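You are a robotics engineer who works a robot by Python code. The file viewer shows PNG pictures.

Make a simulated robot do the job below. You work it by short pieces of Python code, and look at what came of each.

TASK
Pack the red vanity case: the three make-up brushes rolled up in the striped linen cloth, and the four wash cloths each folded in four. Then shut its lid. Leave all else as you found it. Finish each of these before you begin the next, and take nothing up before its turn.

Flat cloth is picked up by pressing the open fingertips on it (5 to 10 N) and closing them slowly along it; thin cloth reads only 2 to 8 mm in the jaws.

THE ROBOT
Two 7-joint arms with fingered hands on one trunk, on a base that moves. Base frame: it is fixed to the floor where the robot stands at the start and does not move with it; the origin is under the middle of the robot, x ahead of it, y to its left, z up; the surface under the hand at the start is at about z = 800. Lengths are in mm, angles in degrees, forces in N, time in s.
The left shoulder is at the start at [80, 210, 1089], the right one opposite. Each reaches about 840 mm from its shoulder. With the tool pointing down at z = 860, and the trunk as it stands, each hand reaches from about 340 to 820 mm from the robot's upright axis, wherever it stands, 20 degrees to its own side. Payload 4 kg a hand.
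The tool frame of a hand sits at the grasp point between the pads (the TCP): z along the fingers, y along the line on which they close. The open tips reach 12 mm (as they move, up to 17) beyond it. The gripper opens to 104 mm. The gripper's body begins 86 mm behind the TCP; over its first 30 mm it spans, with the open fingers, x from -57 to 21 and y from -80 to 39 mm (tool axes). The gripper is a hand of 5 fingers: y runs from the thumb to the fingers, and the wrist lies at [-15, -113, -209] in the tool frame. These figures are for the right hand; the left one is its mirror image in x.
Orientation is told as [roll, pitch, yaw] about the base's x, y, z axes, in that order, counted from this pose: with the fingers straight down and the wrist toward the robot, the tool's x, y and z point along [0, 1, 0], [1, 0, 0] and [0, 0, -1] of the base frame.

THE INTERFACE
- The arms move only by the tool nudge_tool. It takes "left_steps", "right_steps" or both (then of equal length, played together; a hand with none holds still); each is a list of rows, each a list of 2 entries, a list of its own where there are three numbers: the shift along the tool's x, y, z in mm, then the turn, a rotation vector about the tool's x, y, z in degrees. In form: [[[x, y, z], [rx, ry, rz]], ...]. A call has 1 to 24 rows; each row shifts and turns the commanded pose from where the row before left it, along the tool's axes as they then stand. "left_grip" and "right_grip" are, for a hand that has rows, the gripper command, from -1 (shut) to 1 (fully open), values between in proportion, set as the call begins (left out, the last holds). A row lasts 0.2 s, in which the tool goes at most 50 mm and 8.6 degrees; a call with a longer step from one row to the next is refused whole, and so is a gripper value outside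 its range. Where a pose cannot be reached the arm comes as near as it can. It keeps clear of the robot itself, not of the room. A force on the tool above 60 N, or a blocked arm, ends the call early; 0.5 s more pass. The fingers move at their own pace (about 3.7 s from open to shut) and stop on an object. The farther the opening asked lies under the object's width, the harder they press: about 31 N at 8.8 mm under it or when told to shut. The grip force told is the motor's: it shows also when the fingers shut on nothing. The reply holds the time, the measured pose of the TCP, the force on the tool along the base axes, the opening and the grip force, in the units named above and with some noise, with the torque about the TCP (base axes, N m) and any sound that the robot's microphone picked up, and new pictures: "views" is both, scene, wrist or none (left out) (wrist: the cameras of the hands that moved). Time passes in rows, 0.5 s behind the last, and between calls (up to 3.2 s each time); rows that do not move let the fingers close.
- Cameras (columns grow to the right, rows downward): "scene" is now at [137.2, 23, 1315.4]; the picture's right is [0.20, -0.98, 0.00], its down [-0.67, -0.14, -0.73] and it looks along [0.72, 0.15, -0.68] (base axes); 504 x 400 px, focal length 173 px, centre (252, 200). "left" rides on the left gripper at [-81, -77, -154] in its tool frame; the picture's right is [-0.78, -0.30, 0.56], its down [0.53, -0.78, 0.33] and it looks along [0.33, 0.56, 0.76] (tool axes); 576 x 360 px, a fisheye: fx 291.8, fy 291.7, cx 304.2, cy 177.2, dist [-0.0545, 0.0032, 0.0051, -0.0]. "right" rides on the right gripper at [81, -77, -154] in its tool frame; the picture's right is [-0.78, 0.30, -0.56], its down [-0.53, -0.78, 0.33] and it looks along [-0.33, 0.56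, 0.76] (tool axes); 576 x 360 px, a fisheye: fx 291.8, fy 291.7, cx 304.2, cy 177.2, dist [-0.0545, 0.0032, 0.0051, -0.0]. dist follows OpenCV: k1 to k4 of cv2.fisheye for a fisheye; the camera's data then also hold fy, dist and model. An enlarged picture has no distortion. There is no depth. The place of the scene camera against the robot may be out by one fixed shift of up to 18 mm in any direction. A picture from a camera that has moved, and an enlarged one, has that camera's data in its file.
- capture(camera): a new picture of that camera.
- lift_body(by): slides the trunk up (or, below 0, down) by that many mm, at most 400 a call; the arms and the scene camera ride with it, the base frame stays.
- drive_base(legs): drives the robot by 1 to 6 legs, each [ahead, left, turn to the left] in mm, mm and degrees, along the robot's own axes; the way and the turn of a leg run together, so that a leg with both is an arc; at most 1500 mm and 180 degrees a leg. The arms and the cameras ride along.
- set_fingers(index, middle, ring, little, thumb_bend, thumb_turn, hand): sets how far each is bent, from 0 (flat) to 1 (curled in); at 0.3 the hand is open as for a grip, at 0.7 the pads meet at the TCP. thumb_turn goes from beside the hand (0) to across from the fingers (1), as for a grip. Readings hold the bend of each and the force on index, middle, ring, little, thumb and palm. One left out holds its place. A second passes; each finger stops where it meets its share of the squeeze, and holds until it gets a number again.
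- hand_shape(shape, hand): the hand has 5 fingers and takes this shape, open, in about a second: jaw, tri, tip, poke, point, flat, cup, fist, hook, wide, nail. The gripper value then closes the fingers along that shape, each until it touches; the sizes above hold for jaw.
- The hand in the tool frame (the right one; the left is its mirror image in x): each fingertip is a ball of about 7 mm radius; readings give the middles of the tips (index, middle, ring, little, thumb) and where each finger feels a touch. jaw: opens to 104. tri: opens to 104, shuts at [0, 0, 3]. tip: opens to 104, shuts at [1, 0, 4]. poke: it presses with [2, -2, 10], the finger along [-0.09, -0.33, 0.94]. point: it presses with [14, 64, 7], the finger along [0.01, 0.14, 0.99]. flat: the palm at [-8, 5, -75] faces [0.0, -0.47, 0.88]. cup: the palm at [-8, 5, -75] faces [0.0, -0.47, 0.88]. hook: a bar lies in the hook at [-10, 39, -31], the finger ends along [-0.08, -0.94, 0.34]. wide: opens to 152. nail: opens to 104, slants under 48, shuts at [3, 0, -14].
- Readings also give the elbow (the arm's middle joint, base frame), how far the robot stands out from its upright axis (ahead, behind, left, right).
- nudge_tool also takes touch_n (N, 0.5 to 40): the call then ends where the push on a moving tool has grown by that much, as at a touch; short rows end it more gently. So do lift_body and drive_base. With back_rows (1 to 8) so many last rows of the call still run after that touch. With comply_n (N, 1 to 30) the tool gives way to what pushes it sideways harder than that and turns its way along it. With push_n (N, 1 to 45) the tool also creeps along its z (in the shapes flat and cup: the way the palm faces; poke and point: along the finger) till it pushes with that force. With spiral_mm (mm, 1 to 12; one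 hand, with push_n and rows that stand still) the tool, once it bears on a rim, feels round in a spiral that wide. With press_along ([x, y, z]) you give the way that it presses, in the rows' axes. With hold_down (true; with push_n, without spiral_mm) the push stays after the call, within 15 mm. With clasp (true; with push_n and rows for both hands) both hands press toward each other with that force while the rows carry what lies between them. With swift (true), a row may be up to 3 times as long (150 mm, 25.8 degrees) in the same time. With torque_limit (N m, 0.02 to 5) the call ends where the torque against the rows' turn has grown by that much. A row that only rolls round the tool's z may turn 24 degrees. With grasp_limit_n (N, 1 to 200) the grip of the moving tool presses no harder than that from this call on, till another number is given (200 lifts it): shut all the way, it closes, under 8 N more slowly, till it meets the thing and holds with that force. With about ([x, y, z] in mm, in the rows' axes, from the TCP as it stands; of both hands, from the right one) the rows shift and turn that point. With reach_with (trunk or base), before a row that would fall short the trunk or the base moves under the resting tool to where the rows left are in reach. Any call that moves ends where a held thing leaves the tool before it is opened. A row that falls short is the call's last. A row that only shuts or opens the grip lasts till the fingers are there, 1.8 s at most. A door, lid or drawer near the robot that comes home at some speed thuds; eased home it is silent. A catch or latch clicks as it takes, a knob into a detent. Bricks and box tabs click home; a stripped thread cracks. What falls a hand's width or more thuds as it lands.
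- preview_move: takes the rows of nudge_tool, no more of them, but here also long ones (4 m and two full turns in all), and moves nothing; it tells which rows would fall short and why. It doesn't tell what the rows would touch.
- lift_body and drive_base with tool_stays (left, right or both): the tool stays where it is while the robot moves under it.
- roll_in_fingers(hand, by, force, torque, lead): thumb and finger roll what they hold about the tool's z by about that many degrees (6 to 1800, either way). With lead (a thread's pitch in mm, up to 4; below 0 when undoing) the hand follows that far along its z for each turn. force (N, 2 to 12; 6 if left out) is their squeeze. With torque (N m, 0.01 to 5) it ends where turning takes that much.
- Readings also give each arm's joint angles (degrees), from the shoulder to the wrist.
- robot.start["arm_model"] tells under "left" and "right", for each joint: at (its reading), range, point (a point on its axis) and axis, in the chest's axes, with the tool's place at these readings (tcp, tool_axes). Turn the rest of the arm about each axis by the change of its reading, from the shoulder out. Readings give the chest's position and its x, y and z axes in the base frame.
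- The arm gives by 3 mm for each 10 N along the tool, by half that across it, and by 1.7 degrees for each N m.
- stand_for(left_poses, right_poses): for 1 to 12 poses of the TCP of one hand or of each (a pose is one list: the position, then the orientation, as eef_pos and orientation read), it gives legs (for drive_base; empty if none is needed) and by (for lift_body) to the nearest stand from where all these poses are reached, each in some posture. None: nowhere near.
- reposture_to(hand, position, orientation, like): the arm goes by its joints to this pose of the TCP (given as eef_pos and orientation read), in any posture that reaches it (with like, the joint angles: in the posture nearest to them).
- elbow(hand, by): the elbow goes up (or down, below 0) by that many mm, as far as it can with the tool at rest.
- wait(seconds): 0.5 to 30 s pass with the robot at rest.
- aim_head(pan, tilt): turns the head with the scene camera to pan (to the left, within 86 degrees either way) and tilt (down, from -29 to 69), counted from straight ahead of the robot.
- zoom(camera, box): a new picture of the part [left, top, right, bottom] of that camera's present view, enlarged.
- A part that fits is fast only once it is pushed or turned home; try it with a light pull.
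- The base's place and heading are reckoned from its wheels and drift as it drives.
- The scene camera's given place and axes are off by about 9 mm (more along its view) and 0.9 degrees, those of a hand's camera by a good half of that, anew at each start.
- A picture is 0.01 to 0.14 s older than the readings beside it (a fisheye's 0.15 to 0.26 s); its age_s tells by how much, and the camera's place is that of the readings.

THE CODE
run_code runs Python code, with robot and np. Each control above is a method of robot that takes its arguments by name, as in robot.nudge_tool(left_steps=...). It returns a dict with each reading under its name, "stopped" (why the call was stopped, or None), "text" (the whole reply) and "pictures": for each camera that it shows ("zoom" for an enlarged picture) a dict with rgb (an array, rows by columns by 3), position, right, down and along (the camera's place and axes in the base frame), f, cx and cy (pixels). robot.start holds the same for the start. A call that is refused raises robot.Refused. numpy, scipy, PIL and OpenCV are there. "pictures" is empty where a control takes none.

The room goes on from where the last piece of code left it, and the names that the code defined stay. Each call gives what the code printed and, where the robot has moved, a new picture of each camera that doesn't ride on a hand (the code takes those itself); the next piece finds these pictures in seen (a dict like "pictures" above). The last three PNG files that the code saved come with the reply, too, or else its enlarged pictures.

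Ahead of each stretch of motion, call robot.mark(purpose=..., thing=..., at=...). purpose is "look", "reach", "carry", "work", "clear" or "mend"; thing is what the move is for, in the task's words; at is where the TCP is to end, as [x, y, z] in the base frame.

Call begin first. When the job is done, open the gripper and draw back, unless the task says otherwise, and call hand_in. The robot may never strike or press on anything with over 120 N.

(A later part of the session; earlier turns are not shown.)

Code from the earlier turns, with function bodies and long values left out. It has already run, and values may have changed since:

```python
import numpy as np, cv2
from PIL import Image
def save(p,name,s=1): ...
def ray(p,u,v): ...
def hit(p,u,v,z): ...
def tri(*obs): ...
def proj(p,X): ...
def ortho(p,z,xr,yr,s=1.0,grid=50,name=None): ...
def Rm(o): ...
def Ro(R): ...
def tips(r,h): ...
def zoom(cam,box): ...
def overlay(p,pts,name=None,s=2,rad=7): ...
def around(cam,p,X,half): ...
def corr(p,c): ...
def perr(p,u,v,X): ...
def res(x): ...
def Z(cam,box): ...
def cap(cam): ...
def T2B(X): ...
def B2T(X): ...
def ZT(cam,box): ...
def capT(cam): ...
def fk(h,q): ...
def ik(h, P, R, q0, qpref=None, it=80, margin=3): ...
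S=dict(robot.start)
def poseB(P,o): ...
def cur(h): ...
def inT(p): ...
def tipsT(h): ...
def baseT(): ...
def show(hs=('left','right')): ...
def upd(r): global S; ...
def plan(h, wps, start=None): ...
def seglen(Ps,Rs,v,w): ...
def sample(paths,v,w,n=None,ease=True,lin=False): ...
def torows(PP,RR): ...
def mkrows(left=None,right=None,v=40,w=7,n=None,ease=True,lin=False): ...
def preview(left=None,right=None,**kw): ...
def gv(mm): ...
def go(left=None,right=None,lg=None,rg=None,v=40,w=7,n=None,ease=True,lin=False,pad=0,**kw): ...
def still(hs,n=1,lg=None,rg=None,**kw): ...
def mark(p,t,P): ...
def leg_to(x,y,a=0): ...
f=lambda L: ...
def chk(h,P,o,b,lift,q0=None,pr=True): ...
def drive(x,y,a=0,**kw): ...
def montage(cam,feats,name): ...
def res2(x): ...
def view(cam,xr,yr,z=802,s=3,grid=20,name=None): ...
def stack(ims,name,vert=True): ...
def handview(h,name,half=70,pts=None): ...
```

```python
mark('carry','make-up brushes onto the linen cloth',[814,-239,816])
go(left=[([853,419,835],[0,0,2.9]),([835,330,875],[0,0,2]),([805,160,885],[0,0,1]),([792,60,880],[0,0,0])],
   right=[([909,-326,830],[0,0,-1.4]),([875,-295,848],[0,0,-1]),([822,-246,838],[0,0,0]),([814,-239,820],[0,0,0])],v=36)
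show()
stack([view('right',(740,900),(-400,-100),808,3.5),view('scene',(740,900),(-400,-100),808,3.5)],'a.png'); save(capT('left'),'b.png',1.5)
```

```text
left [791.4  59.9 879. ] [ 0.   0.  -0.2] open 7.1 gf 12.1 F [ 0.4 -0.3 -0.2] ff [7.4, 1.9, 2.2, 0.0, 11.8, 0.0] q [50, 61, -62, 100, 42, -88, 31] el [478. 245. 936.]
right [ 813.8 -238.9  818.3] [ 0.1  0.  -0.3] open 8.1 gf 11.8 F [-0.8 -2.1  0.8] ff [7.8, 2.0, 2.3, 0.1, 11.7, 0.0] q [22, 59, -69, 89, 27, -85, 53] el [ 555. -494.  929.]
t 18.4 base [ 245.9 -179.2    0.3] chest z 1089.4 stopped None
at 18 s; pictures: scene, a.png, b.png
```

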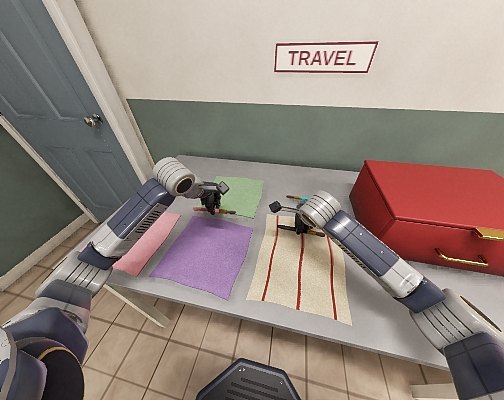

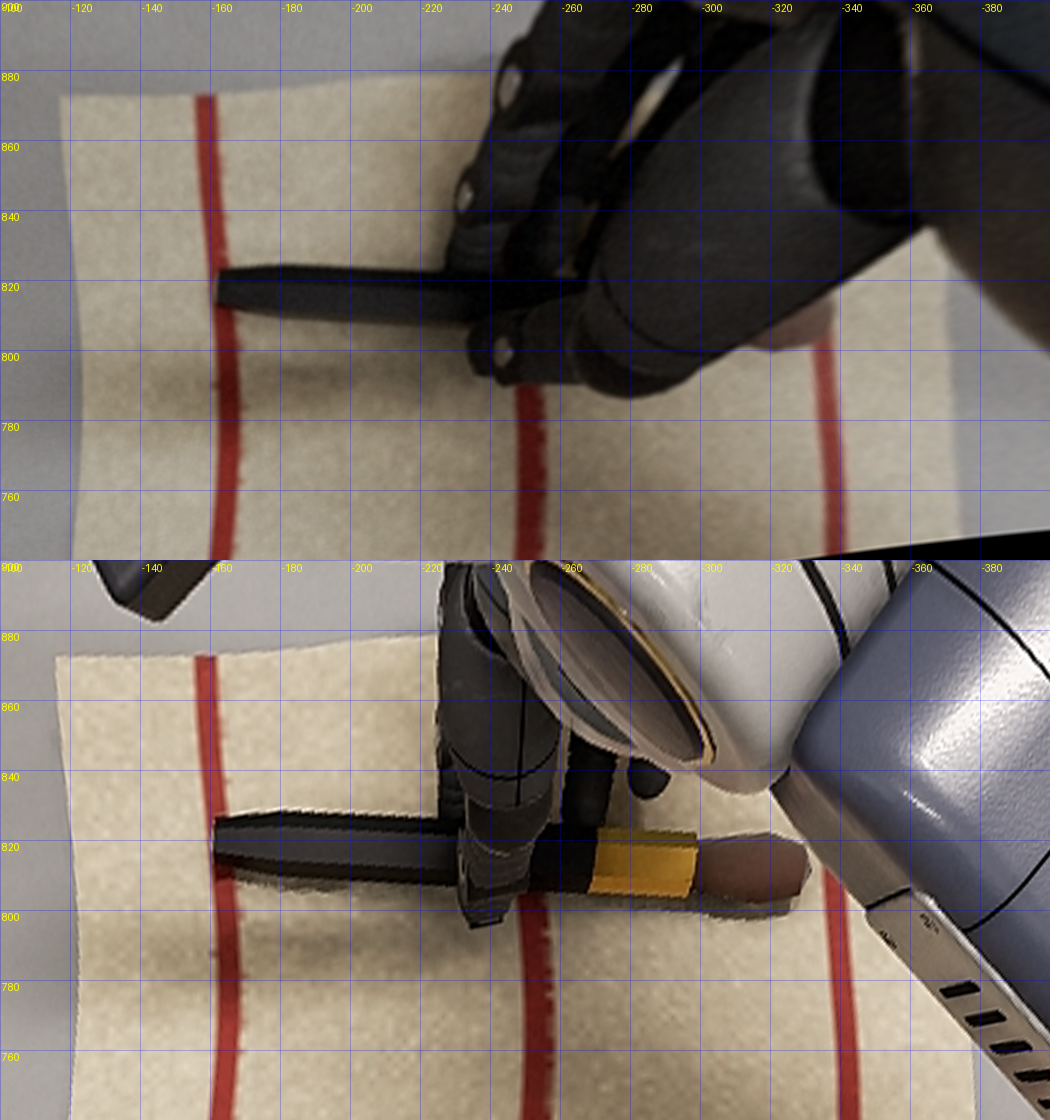

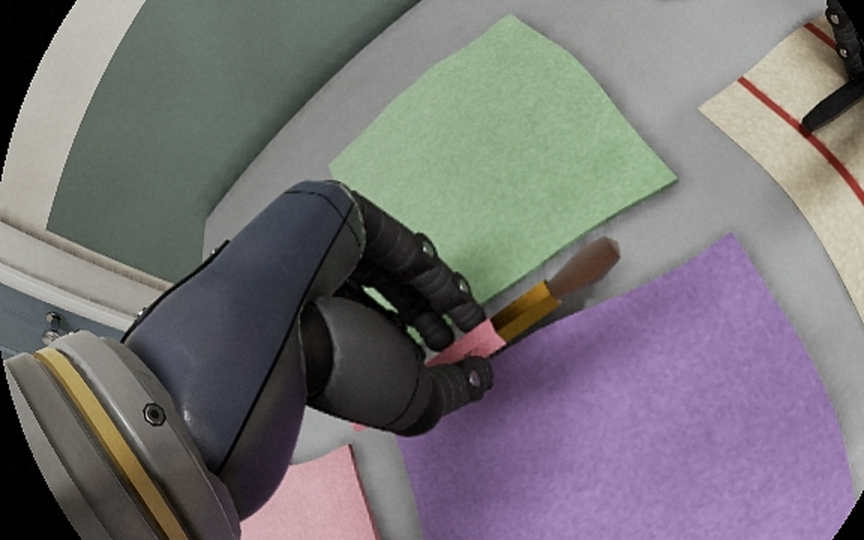

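```python
go(right=[([813,-239,815.3],[0,0,2.2])],n=2,ease=False)
still(['right'],n=1,rg=27); show(['right'])
mark('reach','teal make-up brush',[996,-270,826])
go(right=[([814,-240,845],[0,0,2]),([900,-262,875],[0,-5,0]),([985,-272,850],[0,-8,-1]),([995,-272,828],[0,-8,-1.4])],
   left=[([791,55,880],[0,0,0]),([786,-20,878],[0,0,0]),([782,-110,870],[0,0,0]),([780,-150,862],[0,0,0])],rg=32,v=36) if False else None
print(np.linalg.norm((np.array([995,-272,828])+Rm([0,-8,0])@[81,-77,-154])-(np.array([778,-250,820])+Rm([0,0,0])@[-81,-77,-154])))
go(right=[([814,-240,845],[0,0,2]),([900,-262,875],[0,-4,0]),([985,-272,850],[0,-6,-1]),([994,-272,826],[0,-6,-1.4])],rg=32,v=36)
show(); print(tipsT('right').round(1))
stack([view('right',(940,1050),(-380,-160),806.5,4),view('scene',(740,900),(-400,-100),808,3)],'a.png')
```

```text
right [ 813.  -239.1  815.4] [-0.3  0.   2.4] open 26.9 gf 0.1 F [ 0.1 -0.7  0.4] ff [0.0, 0.0, 0.0, 0.0, 0.0, 0.1] q [22, 59, -69, 89, 27, -84, 50] el [ 553. -497.  928.]
t 20.5 base [ 245.9 -179.2    0.3] chest z 1089.5 stopped None
241.15972667163143
left [791.4  60.8 878.7] [ 0.   0.  -0.2] open 7.1 gf 11.5 F [-0.3 -1.7 -0.2] ff [7.6, 1.8, 2.2, 0.1, 11.8, 0.1] q [50, 61, -62, 100, 42, -88, 30] el [478. 245. 935.]
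right [ 994.2 -272.6  825.4] [ 0.1 -6.  -1.6] open 31.5 gf 0.1 F [-0.4 -1.   1.1] ff [0.1, 0.0, 0.0, 0.0, 0.0, 0.0] q [8, 72, -61, 42, 33, -58, 36] el [ 603. -438.  987.]
t 23.0 base [ 245.9 -179.2    0.3] chest z 1088.7 stopped None
[[1017.8 -267.6  824.1]
 [1017.5 -284.9  823.8]
 [1017.8 -301.   827.8]
 [1017.3 -316.3  839.8]
 [ 970.3 -271.6  819.9]]
at 23 s; pictures: scene, a.png
```

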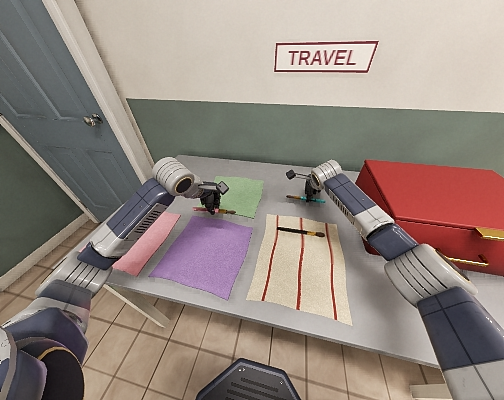

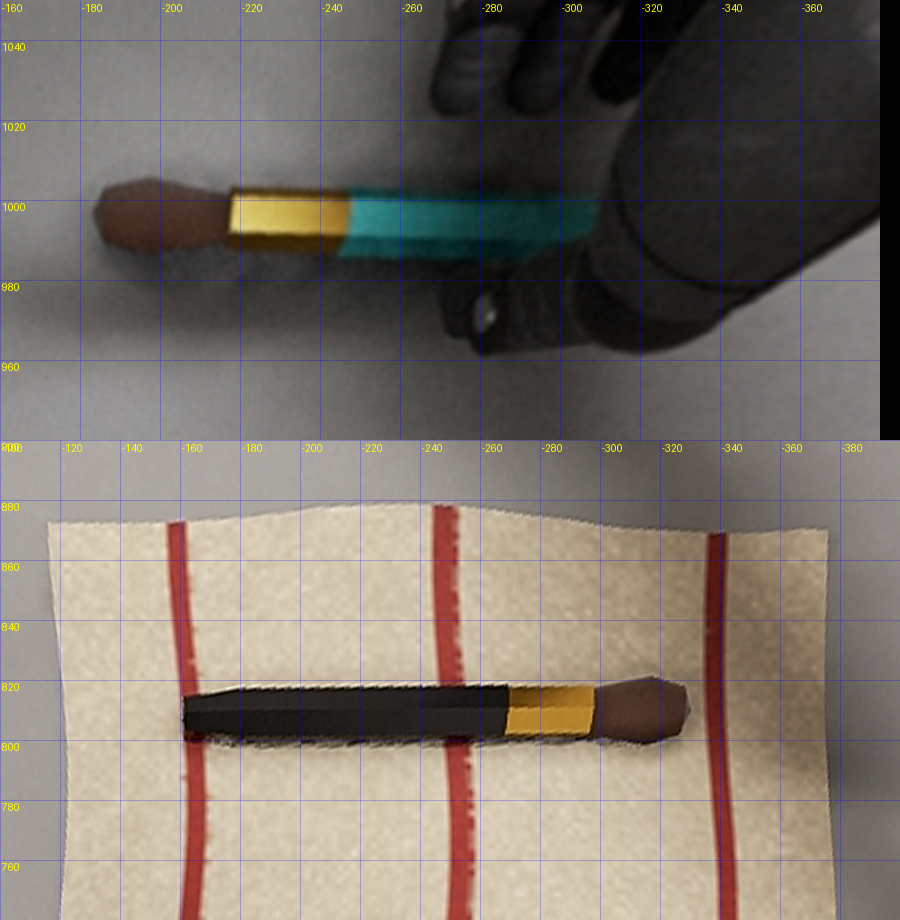

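```python
go(right=[([995.5,-266,812.3],[0,-2,-1.5])],n=3,ease=False,touch_n=5); show(['right'])
still(['right'],n=3,rg=0,grasp_limit_n=12); show(['right'])
if S['right_opening']>5:
    mark('carry','teal make-up brush onto the linen cloth',[777,-245,816])
    go(right=[([995,-266,832],[0,-2,-1.5]),([900,-256,862],[0,-1,0]),([790,-246,842],[0,0,1.5]),([777,-245,820],[0,0,1.8])],v=38)
    show(['right'])
stack([view('right',(740,860),(-380,-120),811,4),view('scene',(740,860),(-380,-120),811,4)],'a.png')
```

```text
right [ 995.5 -264.9  813.3] [ 0.1 -1.9 -1.4] open 31.5 gf 0.0 F [1.2 0.2 0.4] ff [0.0, 0.0, 0.0, 0.0, 0.4, 0.0] q [3, 74, -59, 34, 36, -58, 32] el [ 610. -417.  996.]
t 24.0 base [ 245.9 -179.2    0.3] chest z 1088.7 stopped None
right [ 995.4 -265.3  813.3] [ 0.1 -2.  -1.4] open 9.0 gf 12.0 F [1.1 0.  2.8] ff [6.7, 2.1, 3.1, 0.0, 12.0, 0.0] q [3, 74, -59, 34, 36, -58, 32] el [ 610. -417.  996.]
t 25.8 base [ 245.9 -179.2    0.3] chest z 1088.7 stopped None
right [ 776.6 -245.2  819.4] [ 0.1 -0.1  1.6] open 8.5 gf 11.8 F [-0.4 -1.2 -0.3] ff [6.6, 2.0, 2.0, 0.1, 10.8, 0.0] q [26, 56, -72, 98, 26, -88, 54] el [ 539. -509.  918.]
t 28.0 base [ 245.9 -179.2    0.3] chest z 1088.5 stopped None
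at 28 s; pictures: scene, a.png
```

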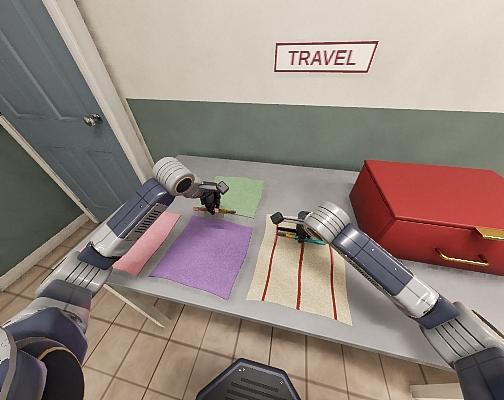

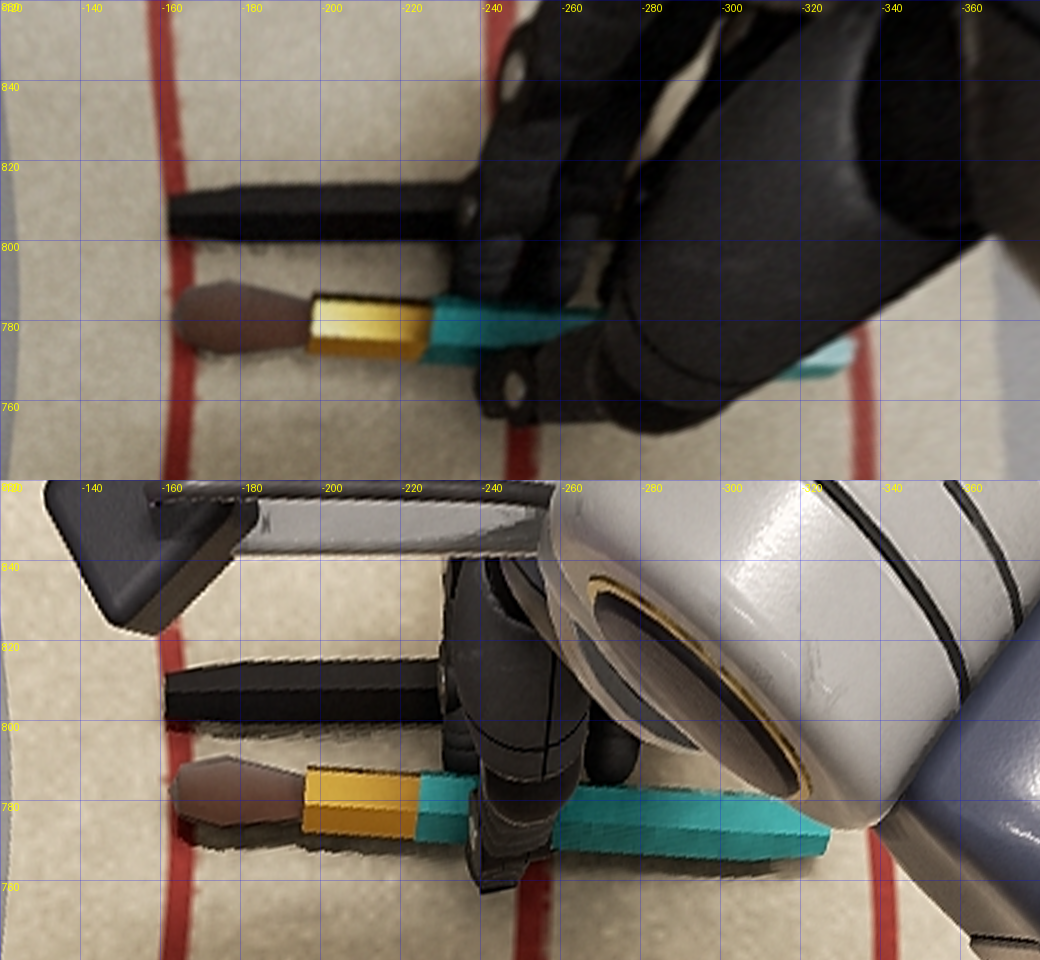

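```python
go(right=[([775,-244,815.5],[0,0,5.6])],n=2,ease=False)
still(['right'],n=1,rg=21)
mark('carry','pink make-up brush onto the linen cloth',[792,-250,832])
go(right=[([774,-245,842],[0,0,5.6]),([735,-330,875],[0,0,8]),([700,-420,885],[0,0,10]),([690,-445,885],[0,0,10])],
   left=[([791,55,879],[0,0,0]),([791,-40,875],[0,0,0]),([792,-190,858],[0,0,0]),([792,-248,838],[0,0,0])],v=38,rg=24)
show()
stack([view('left',(740,860),(-380,-120),809,4),view('scene',(740,860),(-380,-120),809,4)],'a.png')
stack([view('left',(740,860),(-380,-120),831,4),view('scene',(740,860),(-380,-120),831,4)],'b.png')
```

```text
left [ 791.3 -248.5  838.3] [ 0.   0.  -0.2] open 7.1 gf 12.1 F [ 0.9 -1.6  0.3] ff [7.6, 1.9, 1.4, 0.0, 11.4, 0.0] q [-1, 66, -68, 78, 27, -90, 66] el [597.  49. 962.]
right [ 691.2 -445.4  885.8] [-0.4  0.2 10.1] open 22.5 gf 0.1 F [ 0.9 -0.3  0.5] ff [0.0, 0.0, 0.0, 0.0, 0.0, 0.0] q [69, 55, -62, 119, 52, -93, 18] el [ 395. -614.  908.]
t 33.1 base [ 245.9 -179.2    0.3] chest z 1088.3 stopped None
at 33 s; pictures: scene, a.png, b.png
```

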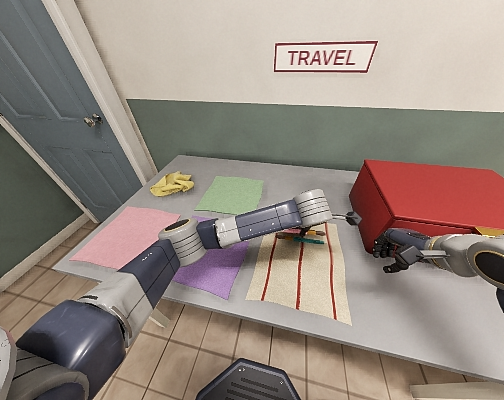

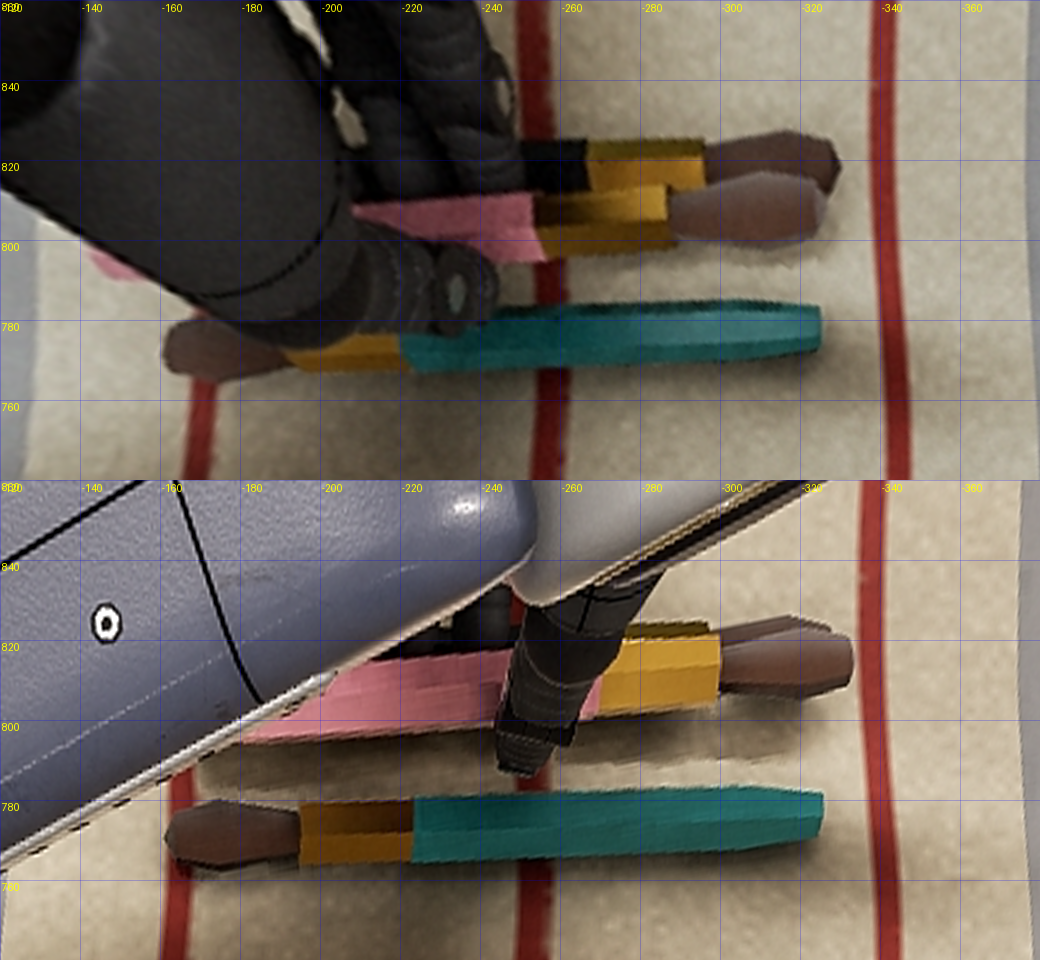

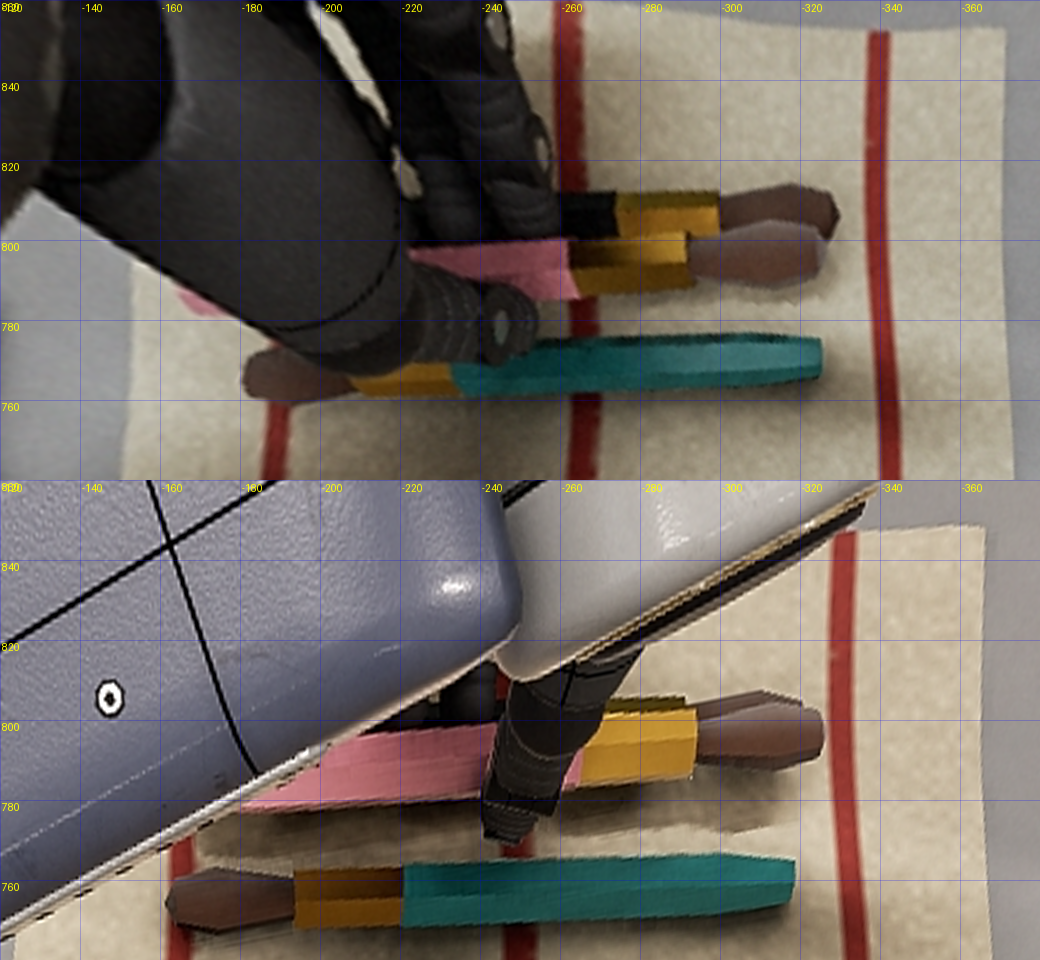

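```python
go(left=[([793.5,-249,826.5],[0,0,-1.2])],n=2,ease=False)
still(['left'],n=1,lg=22); show(['left'])
mark('reach','far corners of the linen cloth',[850,-135,850])
go(left=[([796,-245,850],[0,0,-1]),([825,-185,868],[0,0,-5]),([850,-130,862],[0,0,-10])],lg=30,v=34)
show(['left'])
stack([view('left',(740,900),(-400,-100),809,3.5),view('scene',(740,900),(-400,-100),809,3.5)],'a.png')
```

```text
left [ 793.2 -248.7  827.2] [ 0.1  0.2 -1. ] open 24.6 gf 0.0 F [-0.4 -1.4  2.5] ff [0.0, 0.0, 0.1, 0.0, 2.2, 0.0] q [-1, 65, -68, 77, 26, -89, 64] el [595.  50. 957.]
t 35.3 base [ 245.9 -179.2    0.3] chest z 1088.3 stopped None
left [ 850.6 -129.6  861. ] [ 0.1  0.  -9.9] open 29.7 gf 0.0 F [ 1.  -2.5 -0.1] ff [0.1, 0.0, 0.1, 0.0, 0.0, 0.0] q [18, 67, -63, 80, 37, -81, 39] el [578. 138. 962.]
t 37.3 base [ 245.9 -179.2    0.3] chest z 1087.9 stopped None
at 37 s; pictures: scene, a.png
```

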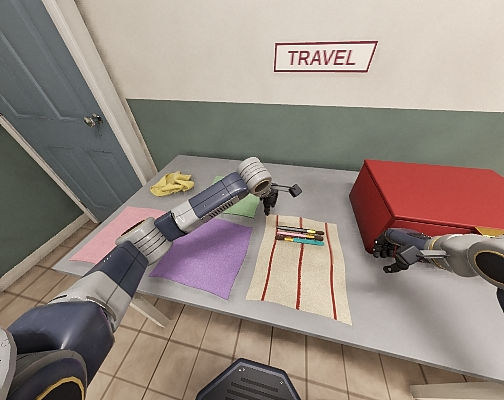

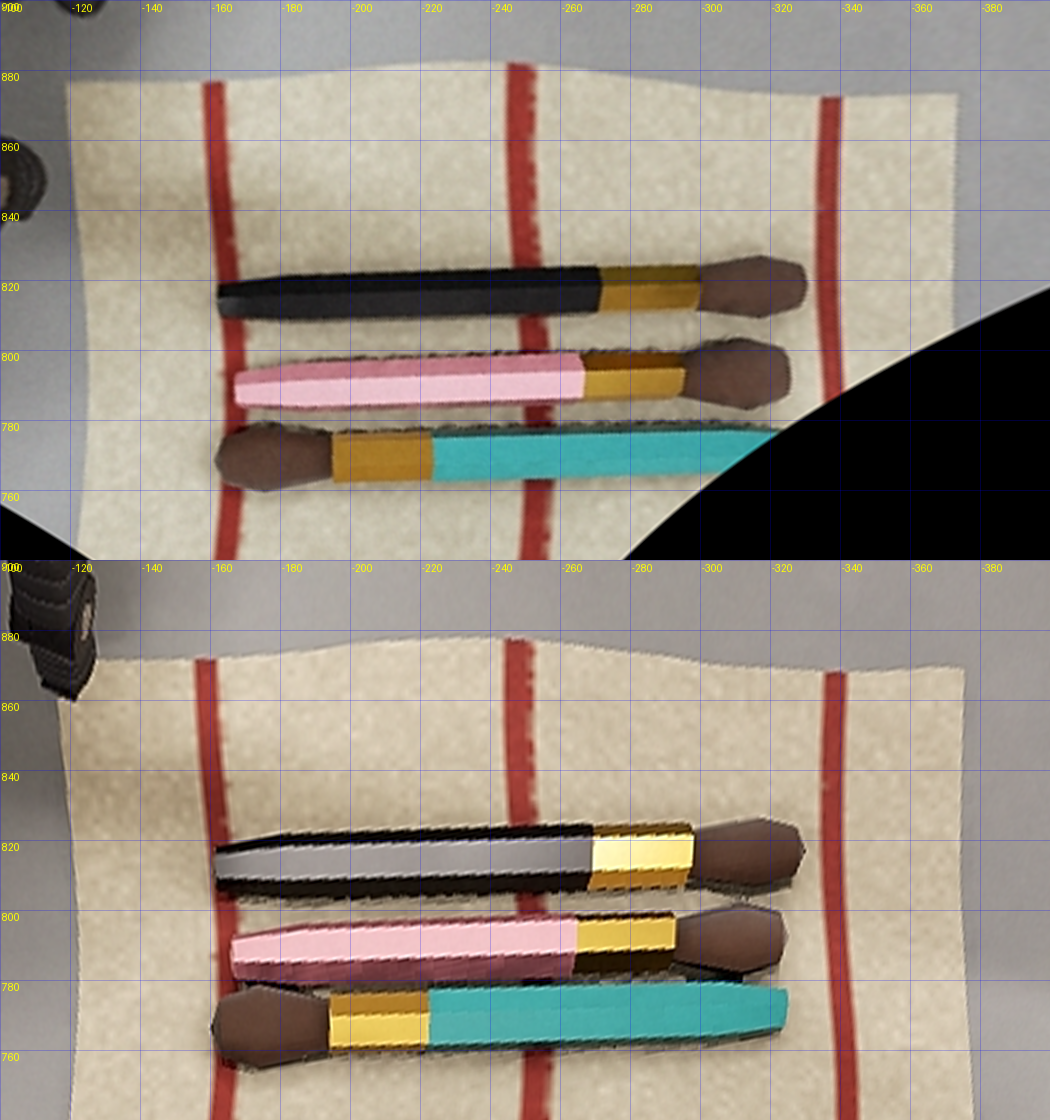

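```python
mark('reach','far corners of the linen cloth',[848,-350,814])
go(left=[([850,-134,850],[0,0,-13]),([850,-137,838],[0,0,-15]),([850,-138,822],[0,0,-15])],
   right=[([750,-385,878],[0,0,13]),([835,-354,850],[0,0,15]),([847,-351,822],[0,0,15])],rg=30,v=34)
show(); print(tipsT('left').round(),tipsT('right').round())
stack([view('left',(780,900),(-250,-80),801,4),view('right',(780,900),(-410,-240),801,4)],'a.png',False)
save(ZT('scene',[230,150,380,269]),'b.png',2)
```

```text
left [ 849.6 -138.5  822.1] [  0.1  -0.3 -14.9] open 29.7 gf 0.0 F [ 1.5 -0.9  0.3] ff [0.0, 0.0, 0.0, 0.0, 0.0, 0.0] q [19, 63, -67, 79, 37, -74, 35] el [568. 140. 945.]
right [ 847.2 -349.9  821.6] [ 0.3  0.  15. ] open 27.6 gf 0.0 F [-0.3  0.3 -0.3] ff [0.0, 0.0, 0.0, 0.1, 0.1, 0.1] q [39, 59, -65, 84, 44, -73, 18] el [ 513. -556.  927.]
t 39.3 base [ 245.9 -179.2    0.3] chest z 1088.6 stopped None
[[ 869. -150.  817.]
 [ 874. -134.  818.]
 [ 879. -118.  822.]
 [ 883. -104.  835.]
 [ 826. -132.  819.]] [[ 867. -338.  817.]
 [ 872. -355.  818.]
 [ 877. -371.  821.]
 [ 882. -386.  833.]
 [ 824. -356.  818.]]
at 39 s; pictures: scene, a.png, b.png
```

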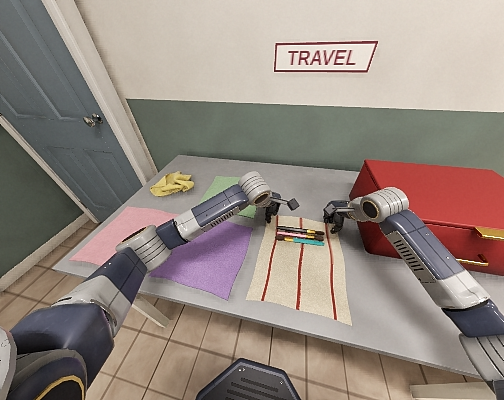

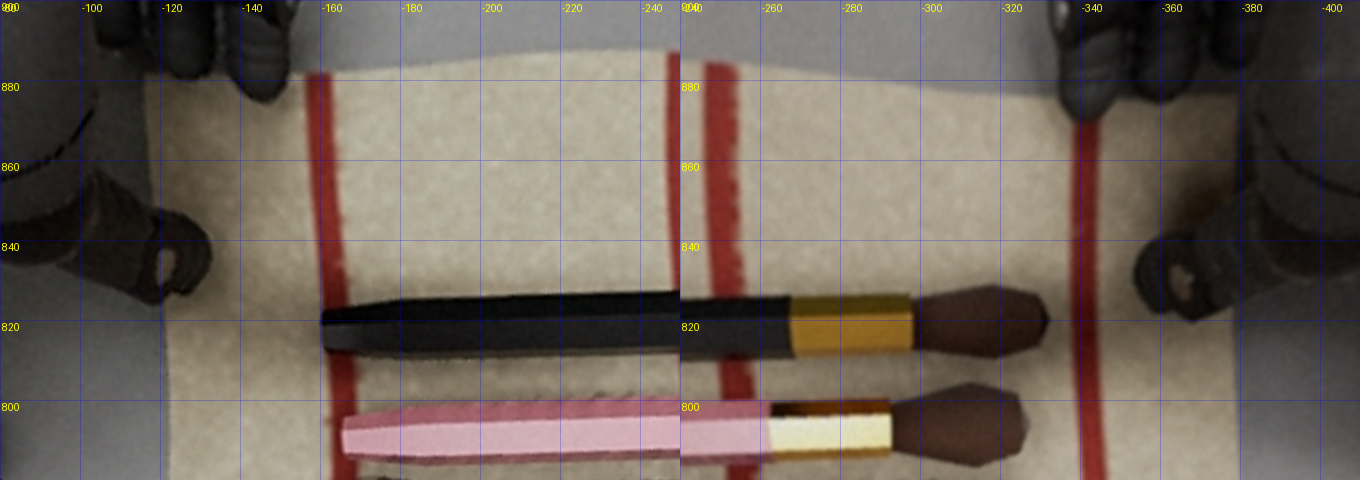

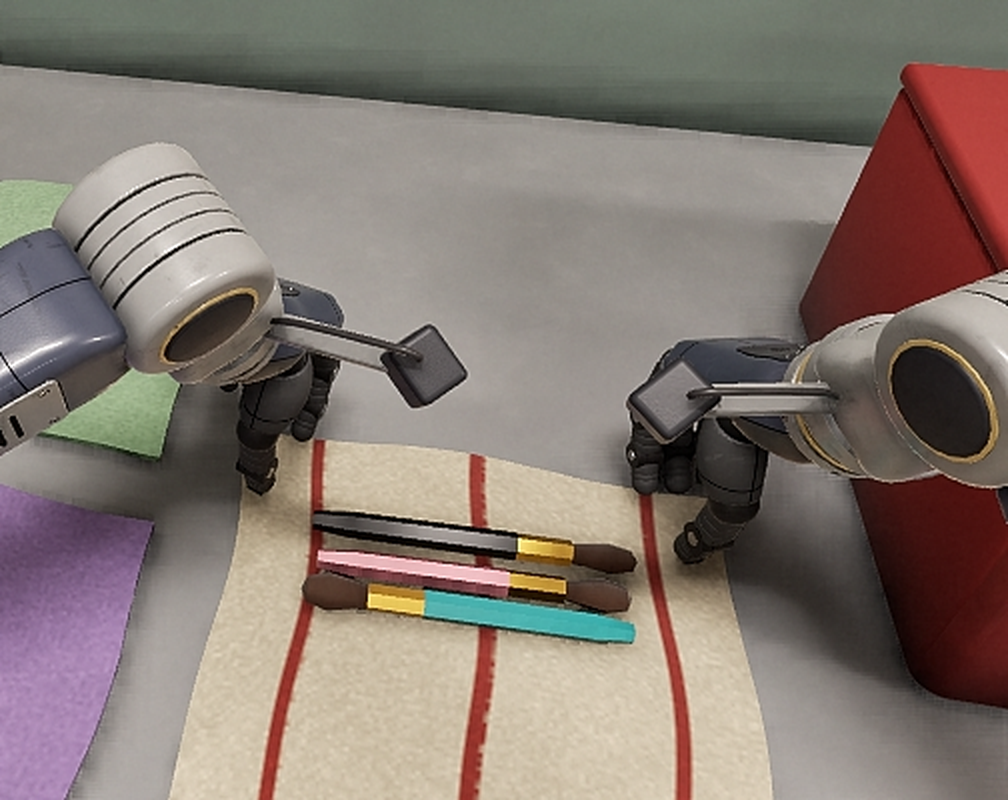

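```python
mark('work','linen cloth: pinch its far edge',[848,-350,812])
go(left=[([851,-139,814],[0,0,-15])],right=[([847,-350,813.5],[0,0,15])],n=2,ease=False)
still(['left','right'],n=3,push_n=7); show()
still(['left','right'],n=6,lg=0,rg=0,push_n=7,grasp_limit_n=25); show()
print(S['left_fingertips'],S['right_fingertips'])
def hv(h,box=(240,170,400,310),s=1.2): 
    z=zoom(h,box if h=='left' else (608-box[2],box[1],608-box[0],box[3])); return Image.fromarray(z['rgb']).resize((int(z['rgb'].shape[1]*s),int(z['rgb'].shape[0]*s)),Image.LANCZOS)
stack([hv('left'),hv('right')],'a.png',False)
save(ZT('scene',[245,185,365,280]),'b.png',2)
```

```text
left [ 851.3 -138.4  813.3] [ -0.1  -0.1 -14.9] open 30.4 gf 0.0 F [ 1.1 -1.4  5.8] ff [0.0, 0.1, 0.0, 0.0, 0.0, 0.0] q [19, 62, -67, 77, 36, -72, 34] el [566. 138. 942.]
right [ 846.5 -350.3  812.3] [-0.2 -0.2 15. ] open 30.8 gf 0.1 F [ 1.2 -1.7  5.6] ff [0.1, 0.0, 0.0, 0.1, 1.3, 0.1] q [39, 58, -65, 84, 43, -72, 18] el [ 509. -555.  923.]
t 41.3 base [ 245.9 -179.2    0.3] chest z 1088.7 stopped None
left [ 851.2 -138.7  814.3] [ -0.2  -0.3 -15.1] open 0.0 gf 25.0 F [ 0.9 -2.5  7.3] ff [0.1, 0.1, 0.0, 0.0, 0.1, 0.1] q [19, 62, -67, 78, 36, -72, 34] el [566. 138. 941.]
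right [ 846.7 -349.5  812.5] [-0.2 -0.2 15.1] open 0.0 gf 24.9 F [ 0.6 -0.6  6.7] ff [0.0, 0.0, 0.0, 0.1, 0.1, 0.0] q [39, 58, -65, 84, 43, -72, 18] el [ 510. -554.  923.]
t 44.2 base [ 245.9 -179.2    0.3] chest z 1088.7 stopped None
[[-6.3, 6.3, 4.5], [8.6, 0.4, 3.9], [26.8, -0.5, -0.4], [43.4, 1.8, -12.2], [-2.1, -5.7, 5.1]] [[6.8, 3.8, 5.1], [-10.9, 0.6, 3.7], [-27.9, 0.0, 1.1], [-42.9, 2.1, -12.4], [1.0, -6.7, 2.3]]
at 44 s; pictures: scene, a.png, b.png
```

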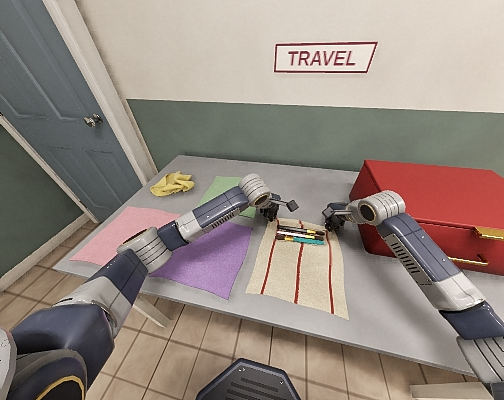

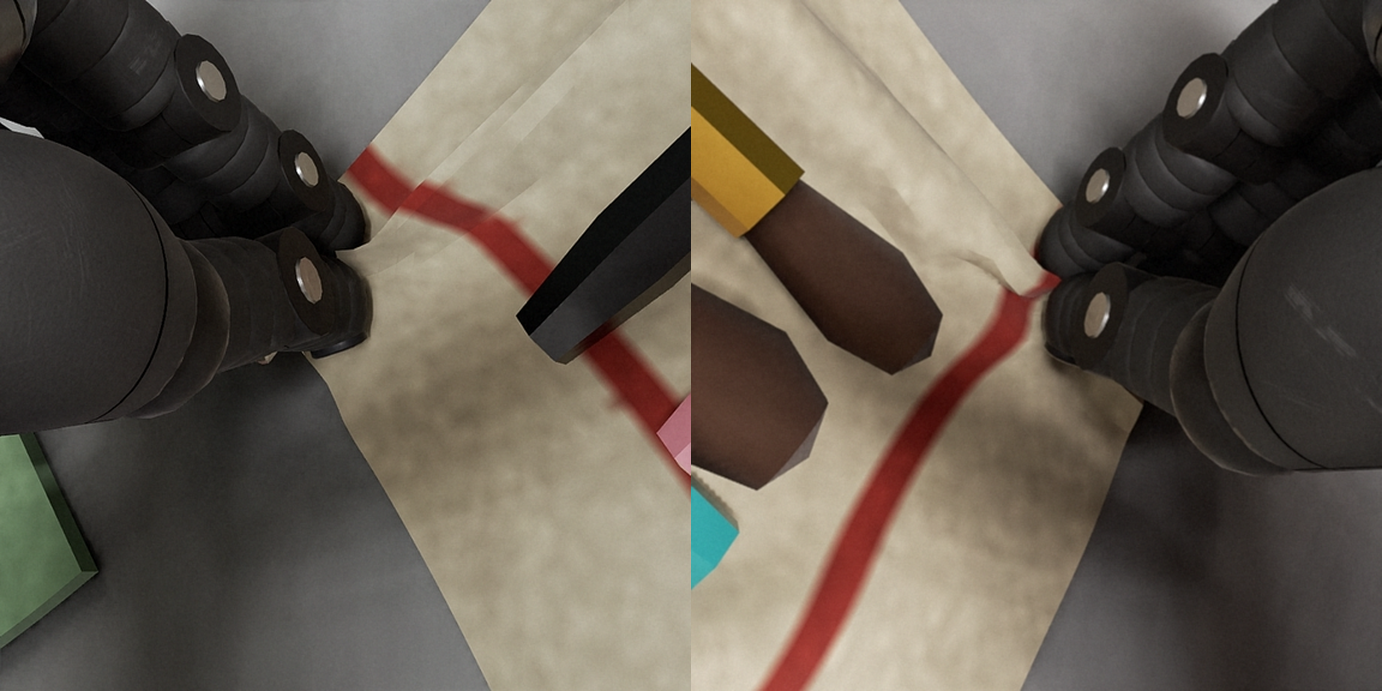

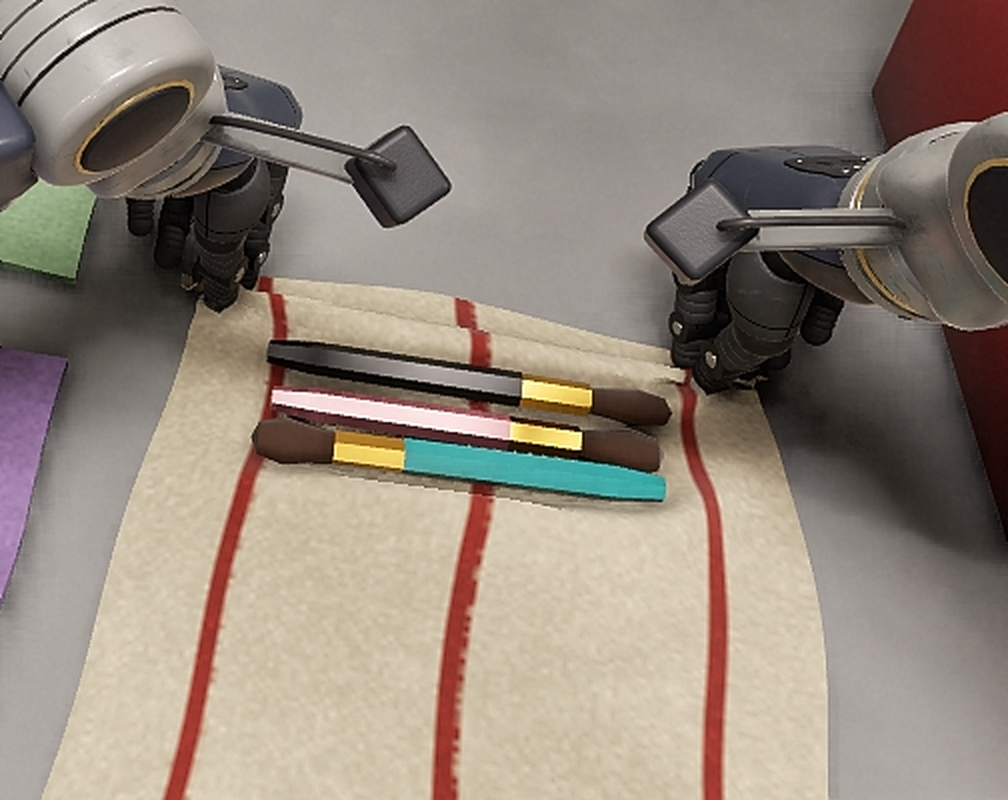

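```python
view('scene',(740,900),(-400,-100),809,3.5,name='a.png')
mark('work','linen cloth: fold its far edge over the brushes',[800,-350,838])
go(left=[([846,-138,830],[0,-3,-15]),([828,-138,845],[0,-10,-15]),([802,-138,843],[0,-16,-15])],
   right=[([843,-350,829],[0,-3,15]),([826,-350,844],[0,-10,15]),([802,-350,842],[0,-16,15])],v=9,w=4)
show()
stack([hv('left',(220,100,460,340)),hv('right',(220,100,460,340))],'b.png',False)
save(ZT('scene',[245,185,365,280]),'c.png',2)
```

```text
left [ 802.2 -137.6  838.8] [ -0.2 -15.6 -15.1] open 0.0 gf 24.4 F [ 2.1 -2.5 -0.3] ff [0.0, 0.0, 0.0, 0.0, 0.0, 0.0] q [31, 52, -74, 102, 18, -70, 44] el [514. 172. 898.]
right [ 802.  -351.1  838.7] [  0.  -15.7  15. ] open 0.0 gf 24.6 F [1.  1.1 1.8] ff [0.0, 0.0, 0.0, 0.0, 0.0, 0.0] q [54, 45, -70, 106, 31, -65, 19] el [ 432. -564.  872.]
t 46.7 base [ 245.9 -179.2    0.3] chest z 1088.2 stopped None
at 47 s; pictures: scene, a.png, b.png, c.png
```

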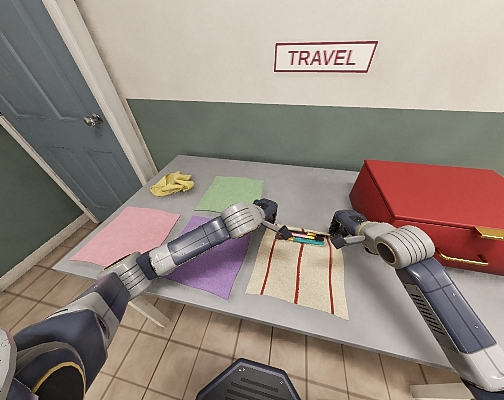

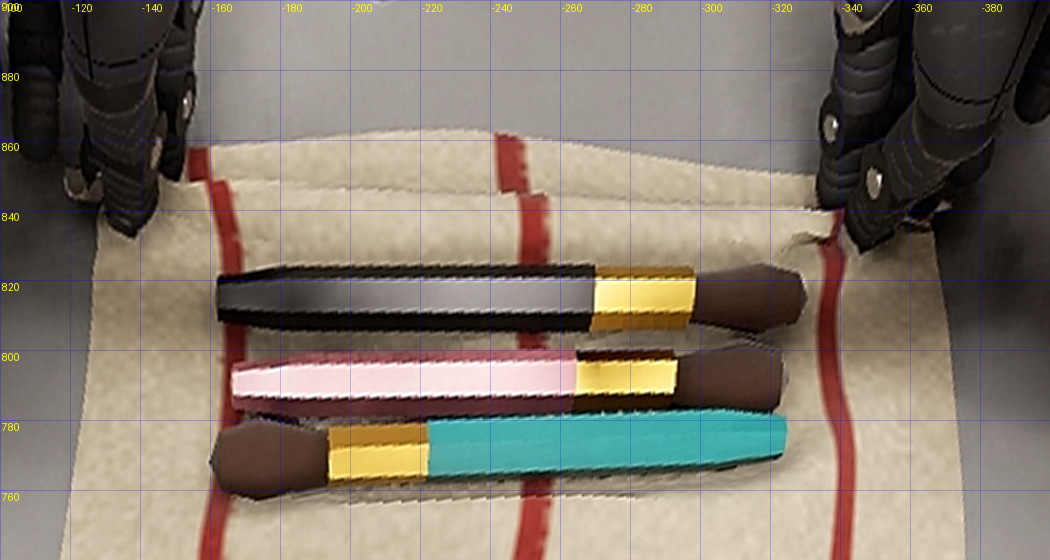

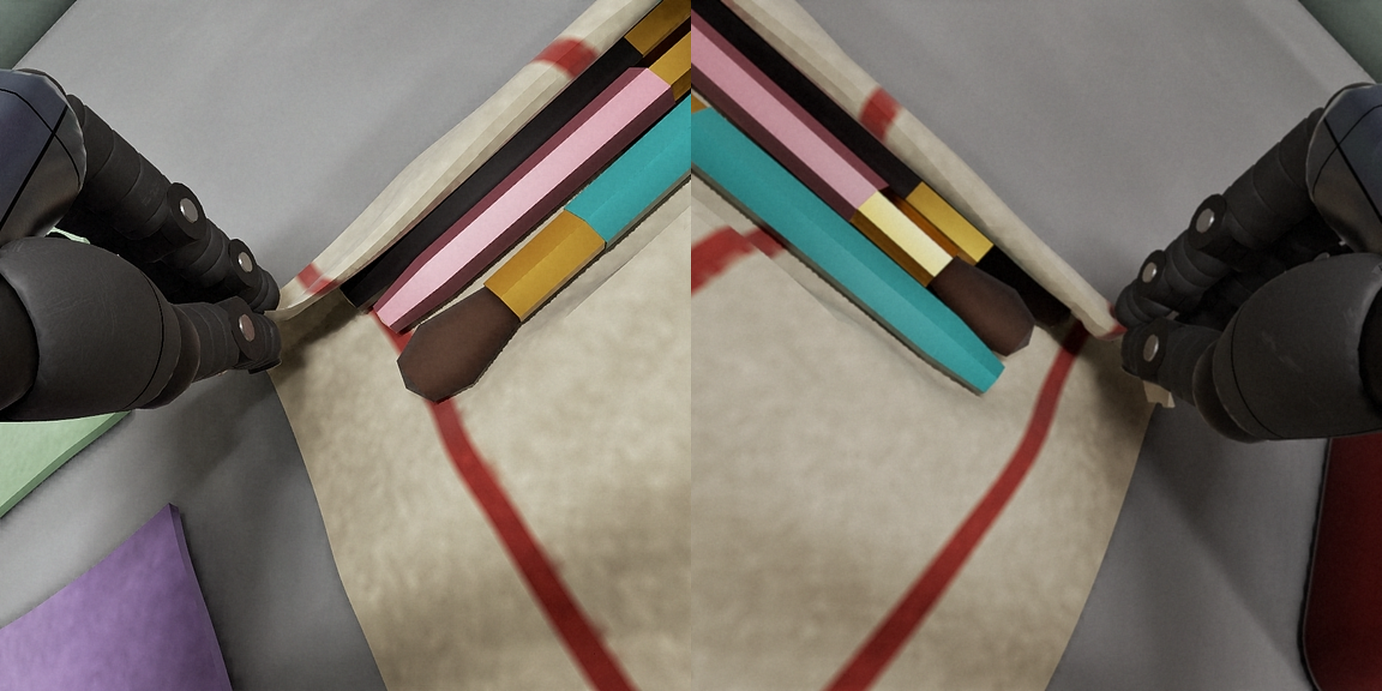

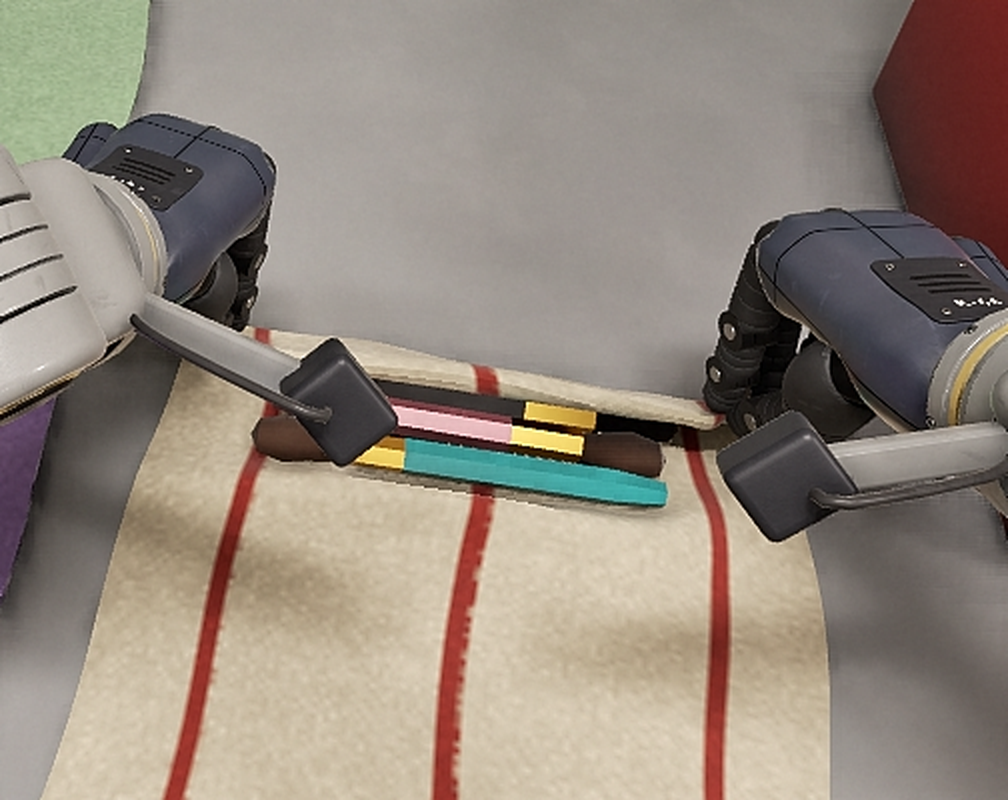

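```python
go(left=[([780,-138,837],[0,-18,-15]),([762,-138,829],[0,-18,-15])],
   right=[([780,-350,837],[0,-18,15]),([763,-350,829],[0,-18,15])],v=9,w=4)
show()
stack([hv('left',(220,100,460,340)),hv('right',(220,100,460,340))],'b.png',False)
save(ZT('scene',[245,185,365,280]),'c.png',2)
```

```text
left [ 761.9 -138.   829.3] [ -0.  -17.9 -14.7] open 0.0 gf 25.3 F [ 2.4 -1.6 -0.1] ff [0.0, 0.1, 0.0, 0.1, 0.0, 0.1] q [36, 45, -80, 110, 9, -72, 46] el [483. 176. 875.]
right [ 762.9 -349.4  828.6] [  0.  -18.   15.1] open 0.0 gf 25.3 F [1.5 0.7 0.6] ff [0.1, 0.0, 0.1, 0.1, 0.0, 0.0] q [65, 36, -77, 114, 26, -64, 15] el [ 382. -547.  844.]
t 48.8 base [ 245.9 -179.2    0.3] chest z 1089.4 stopped None
at 49 s; pictures: scene, b.png, c.png
```

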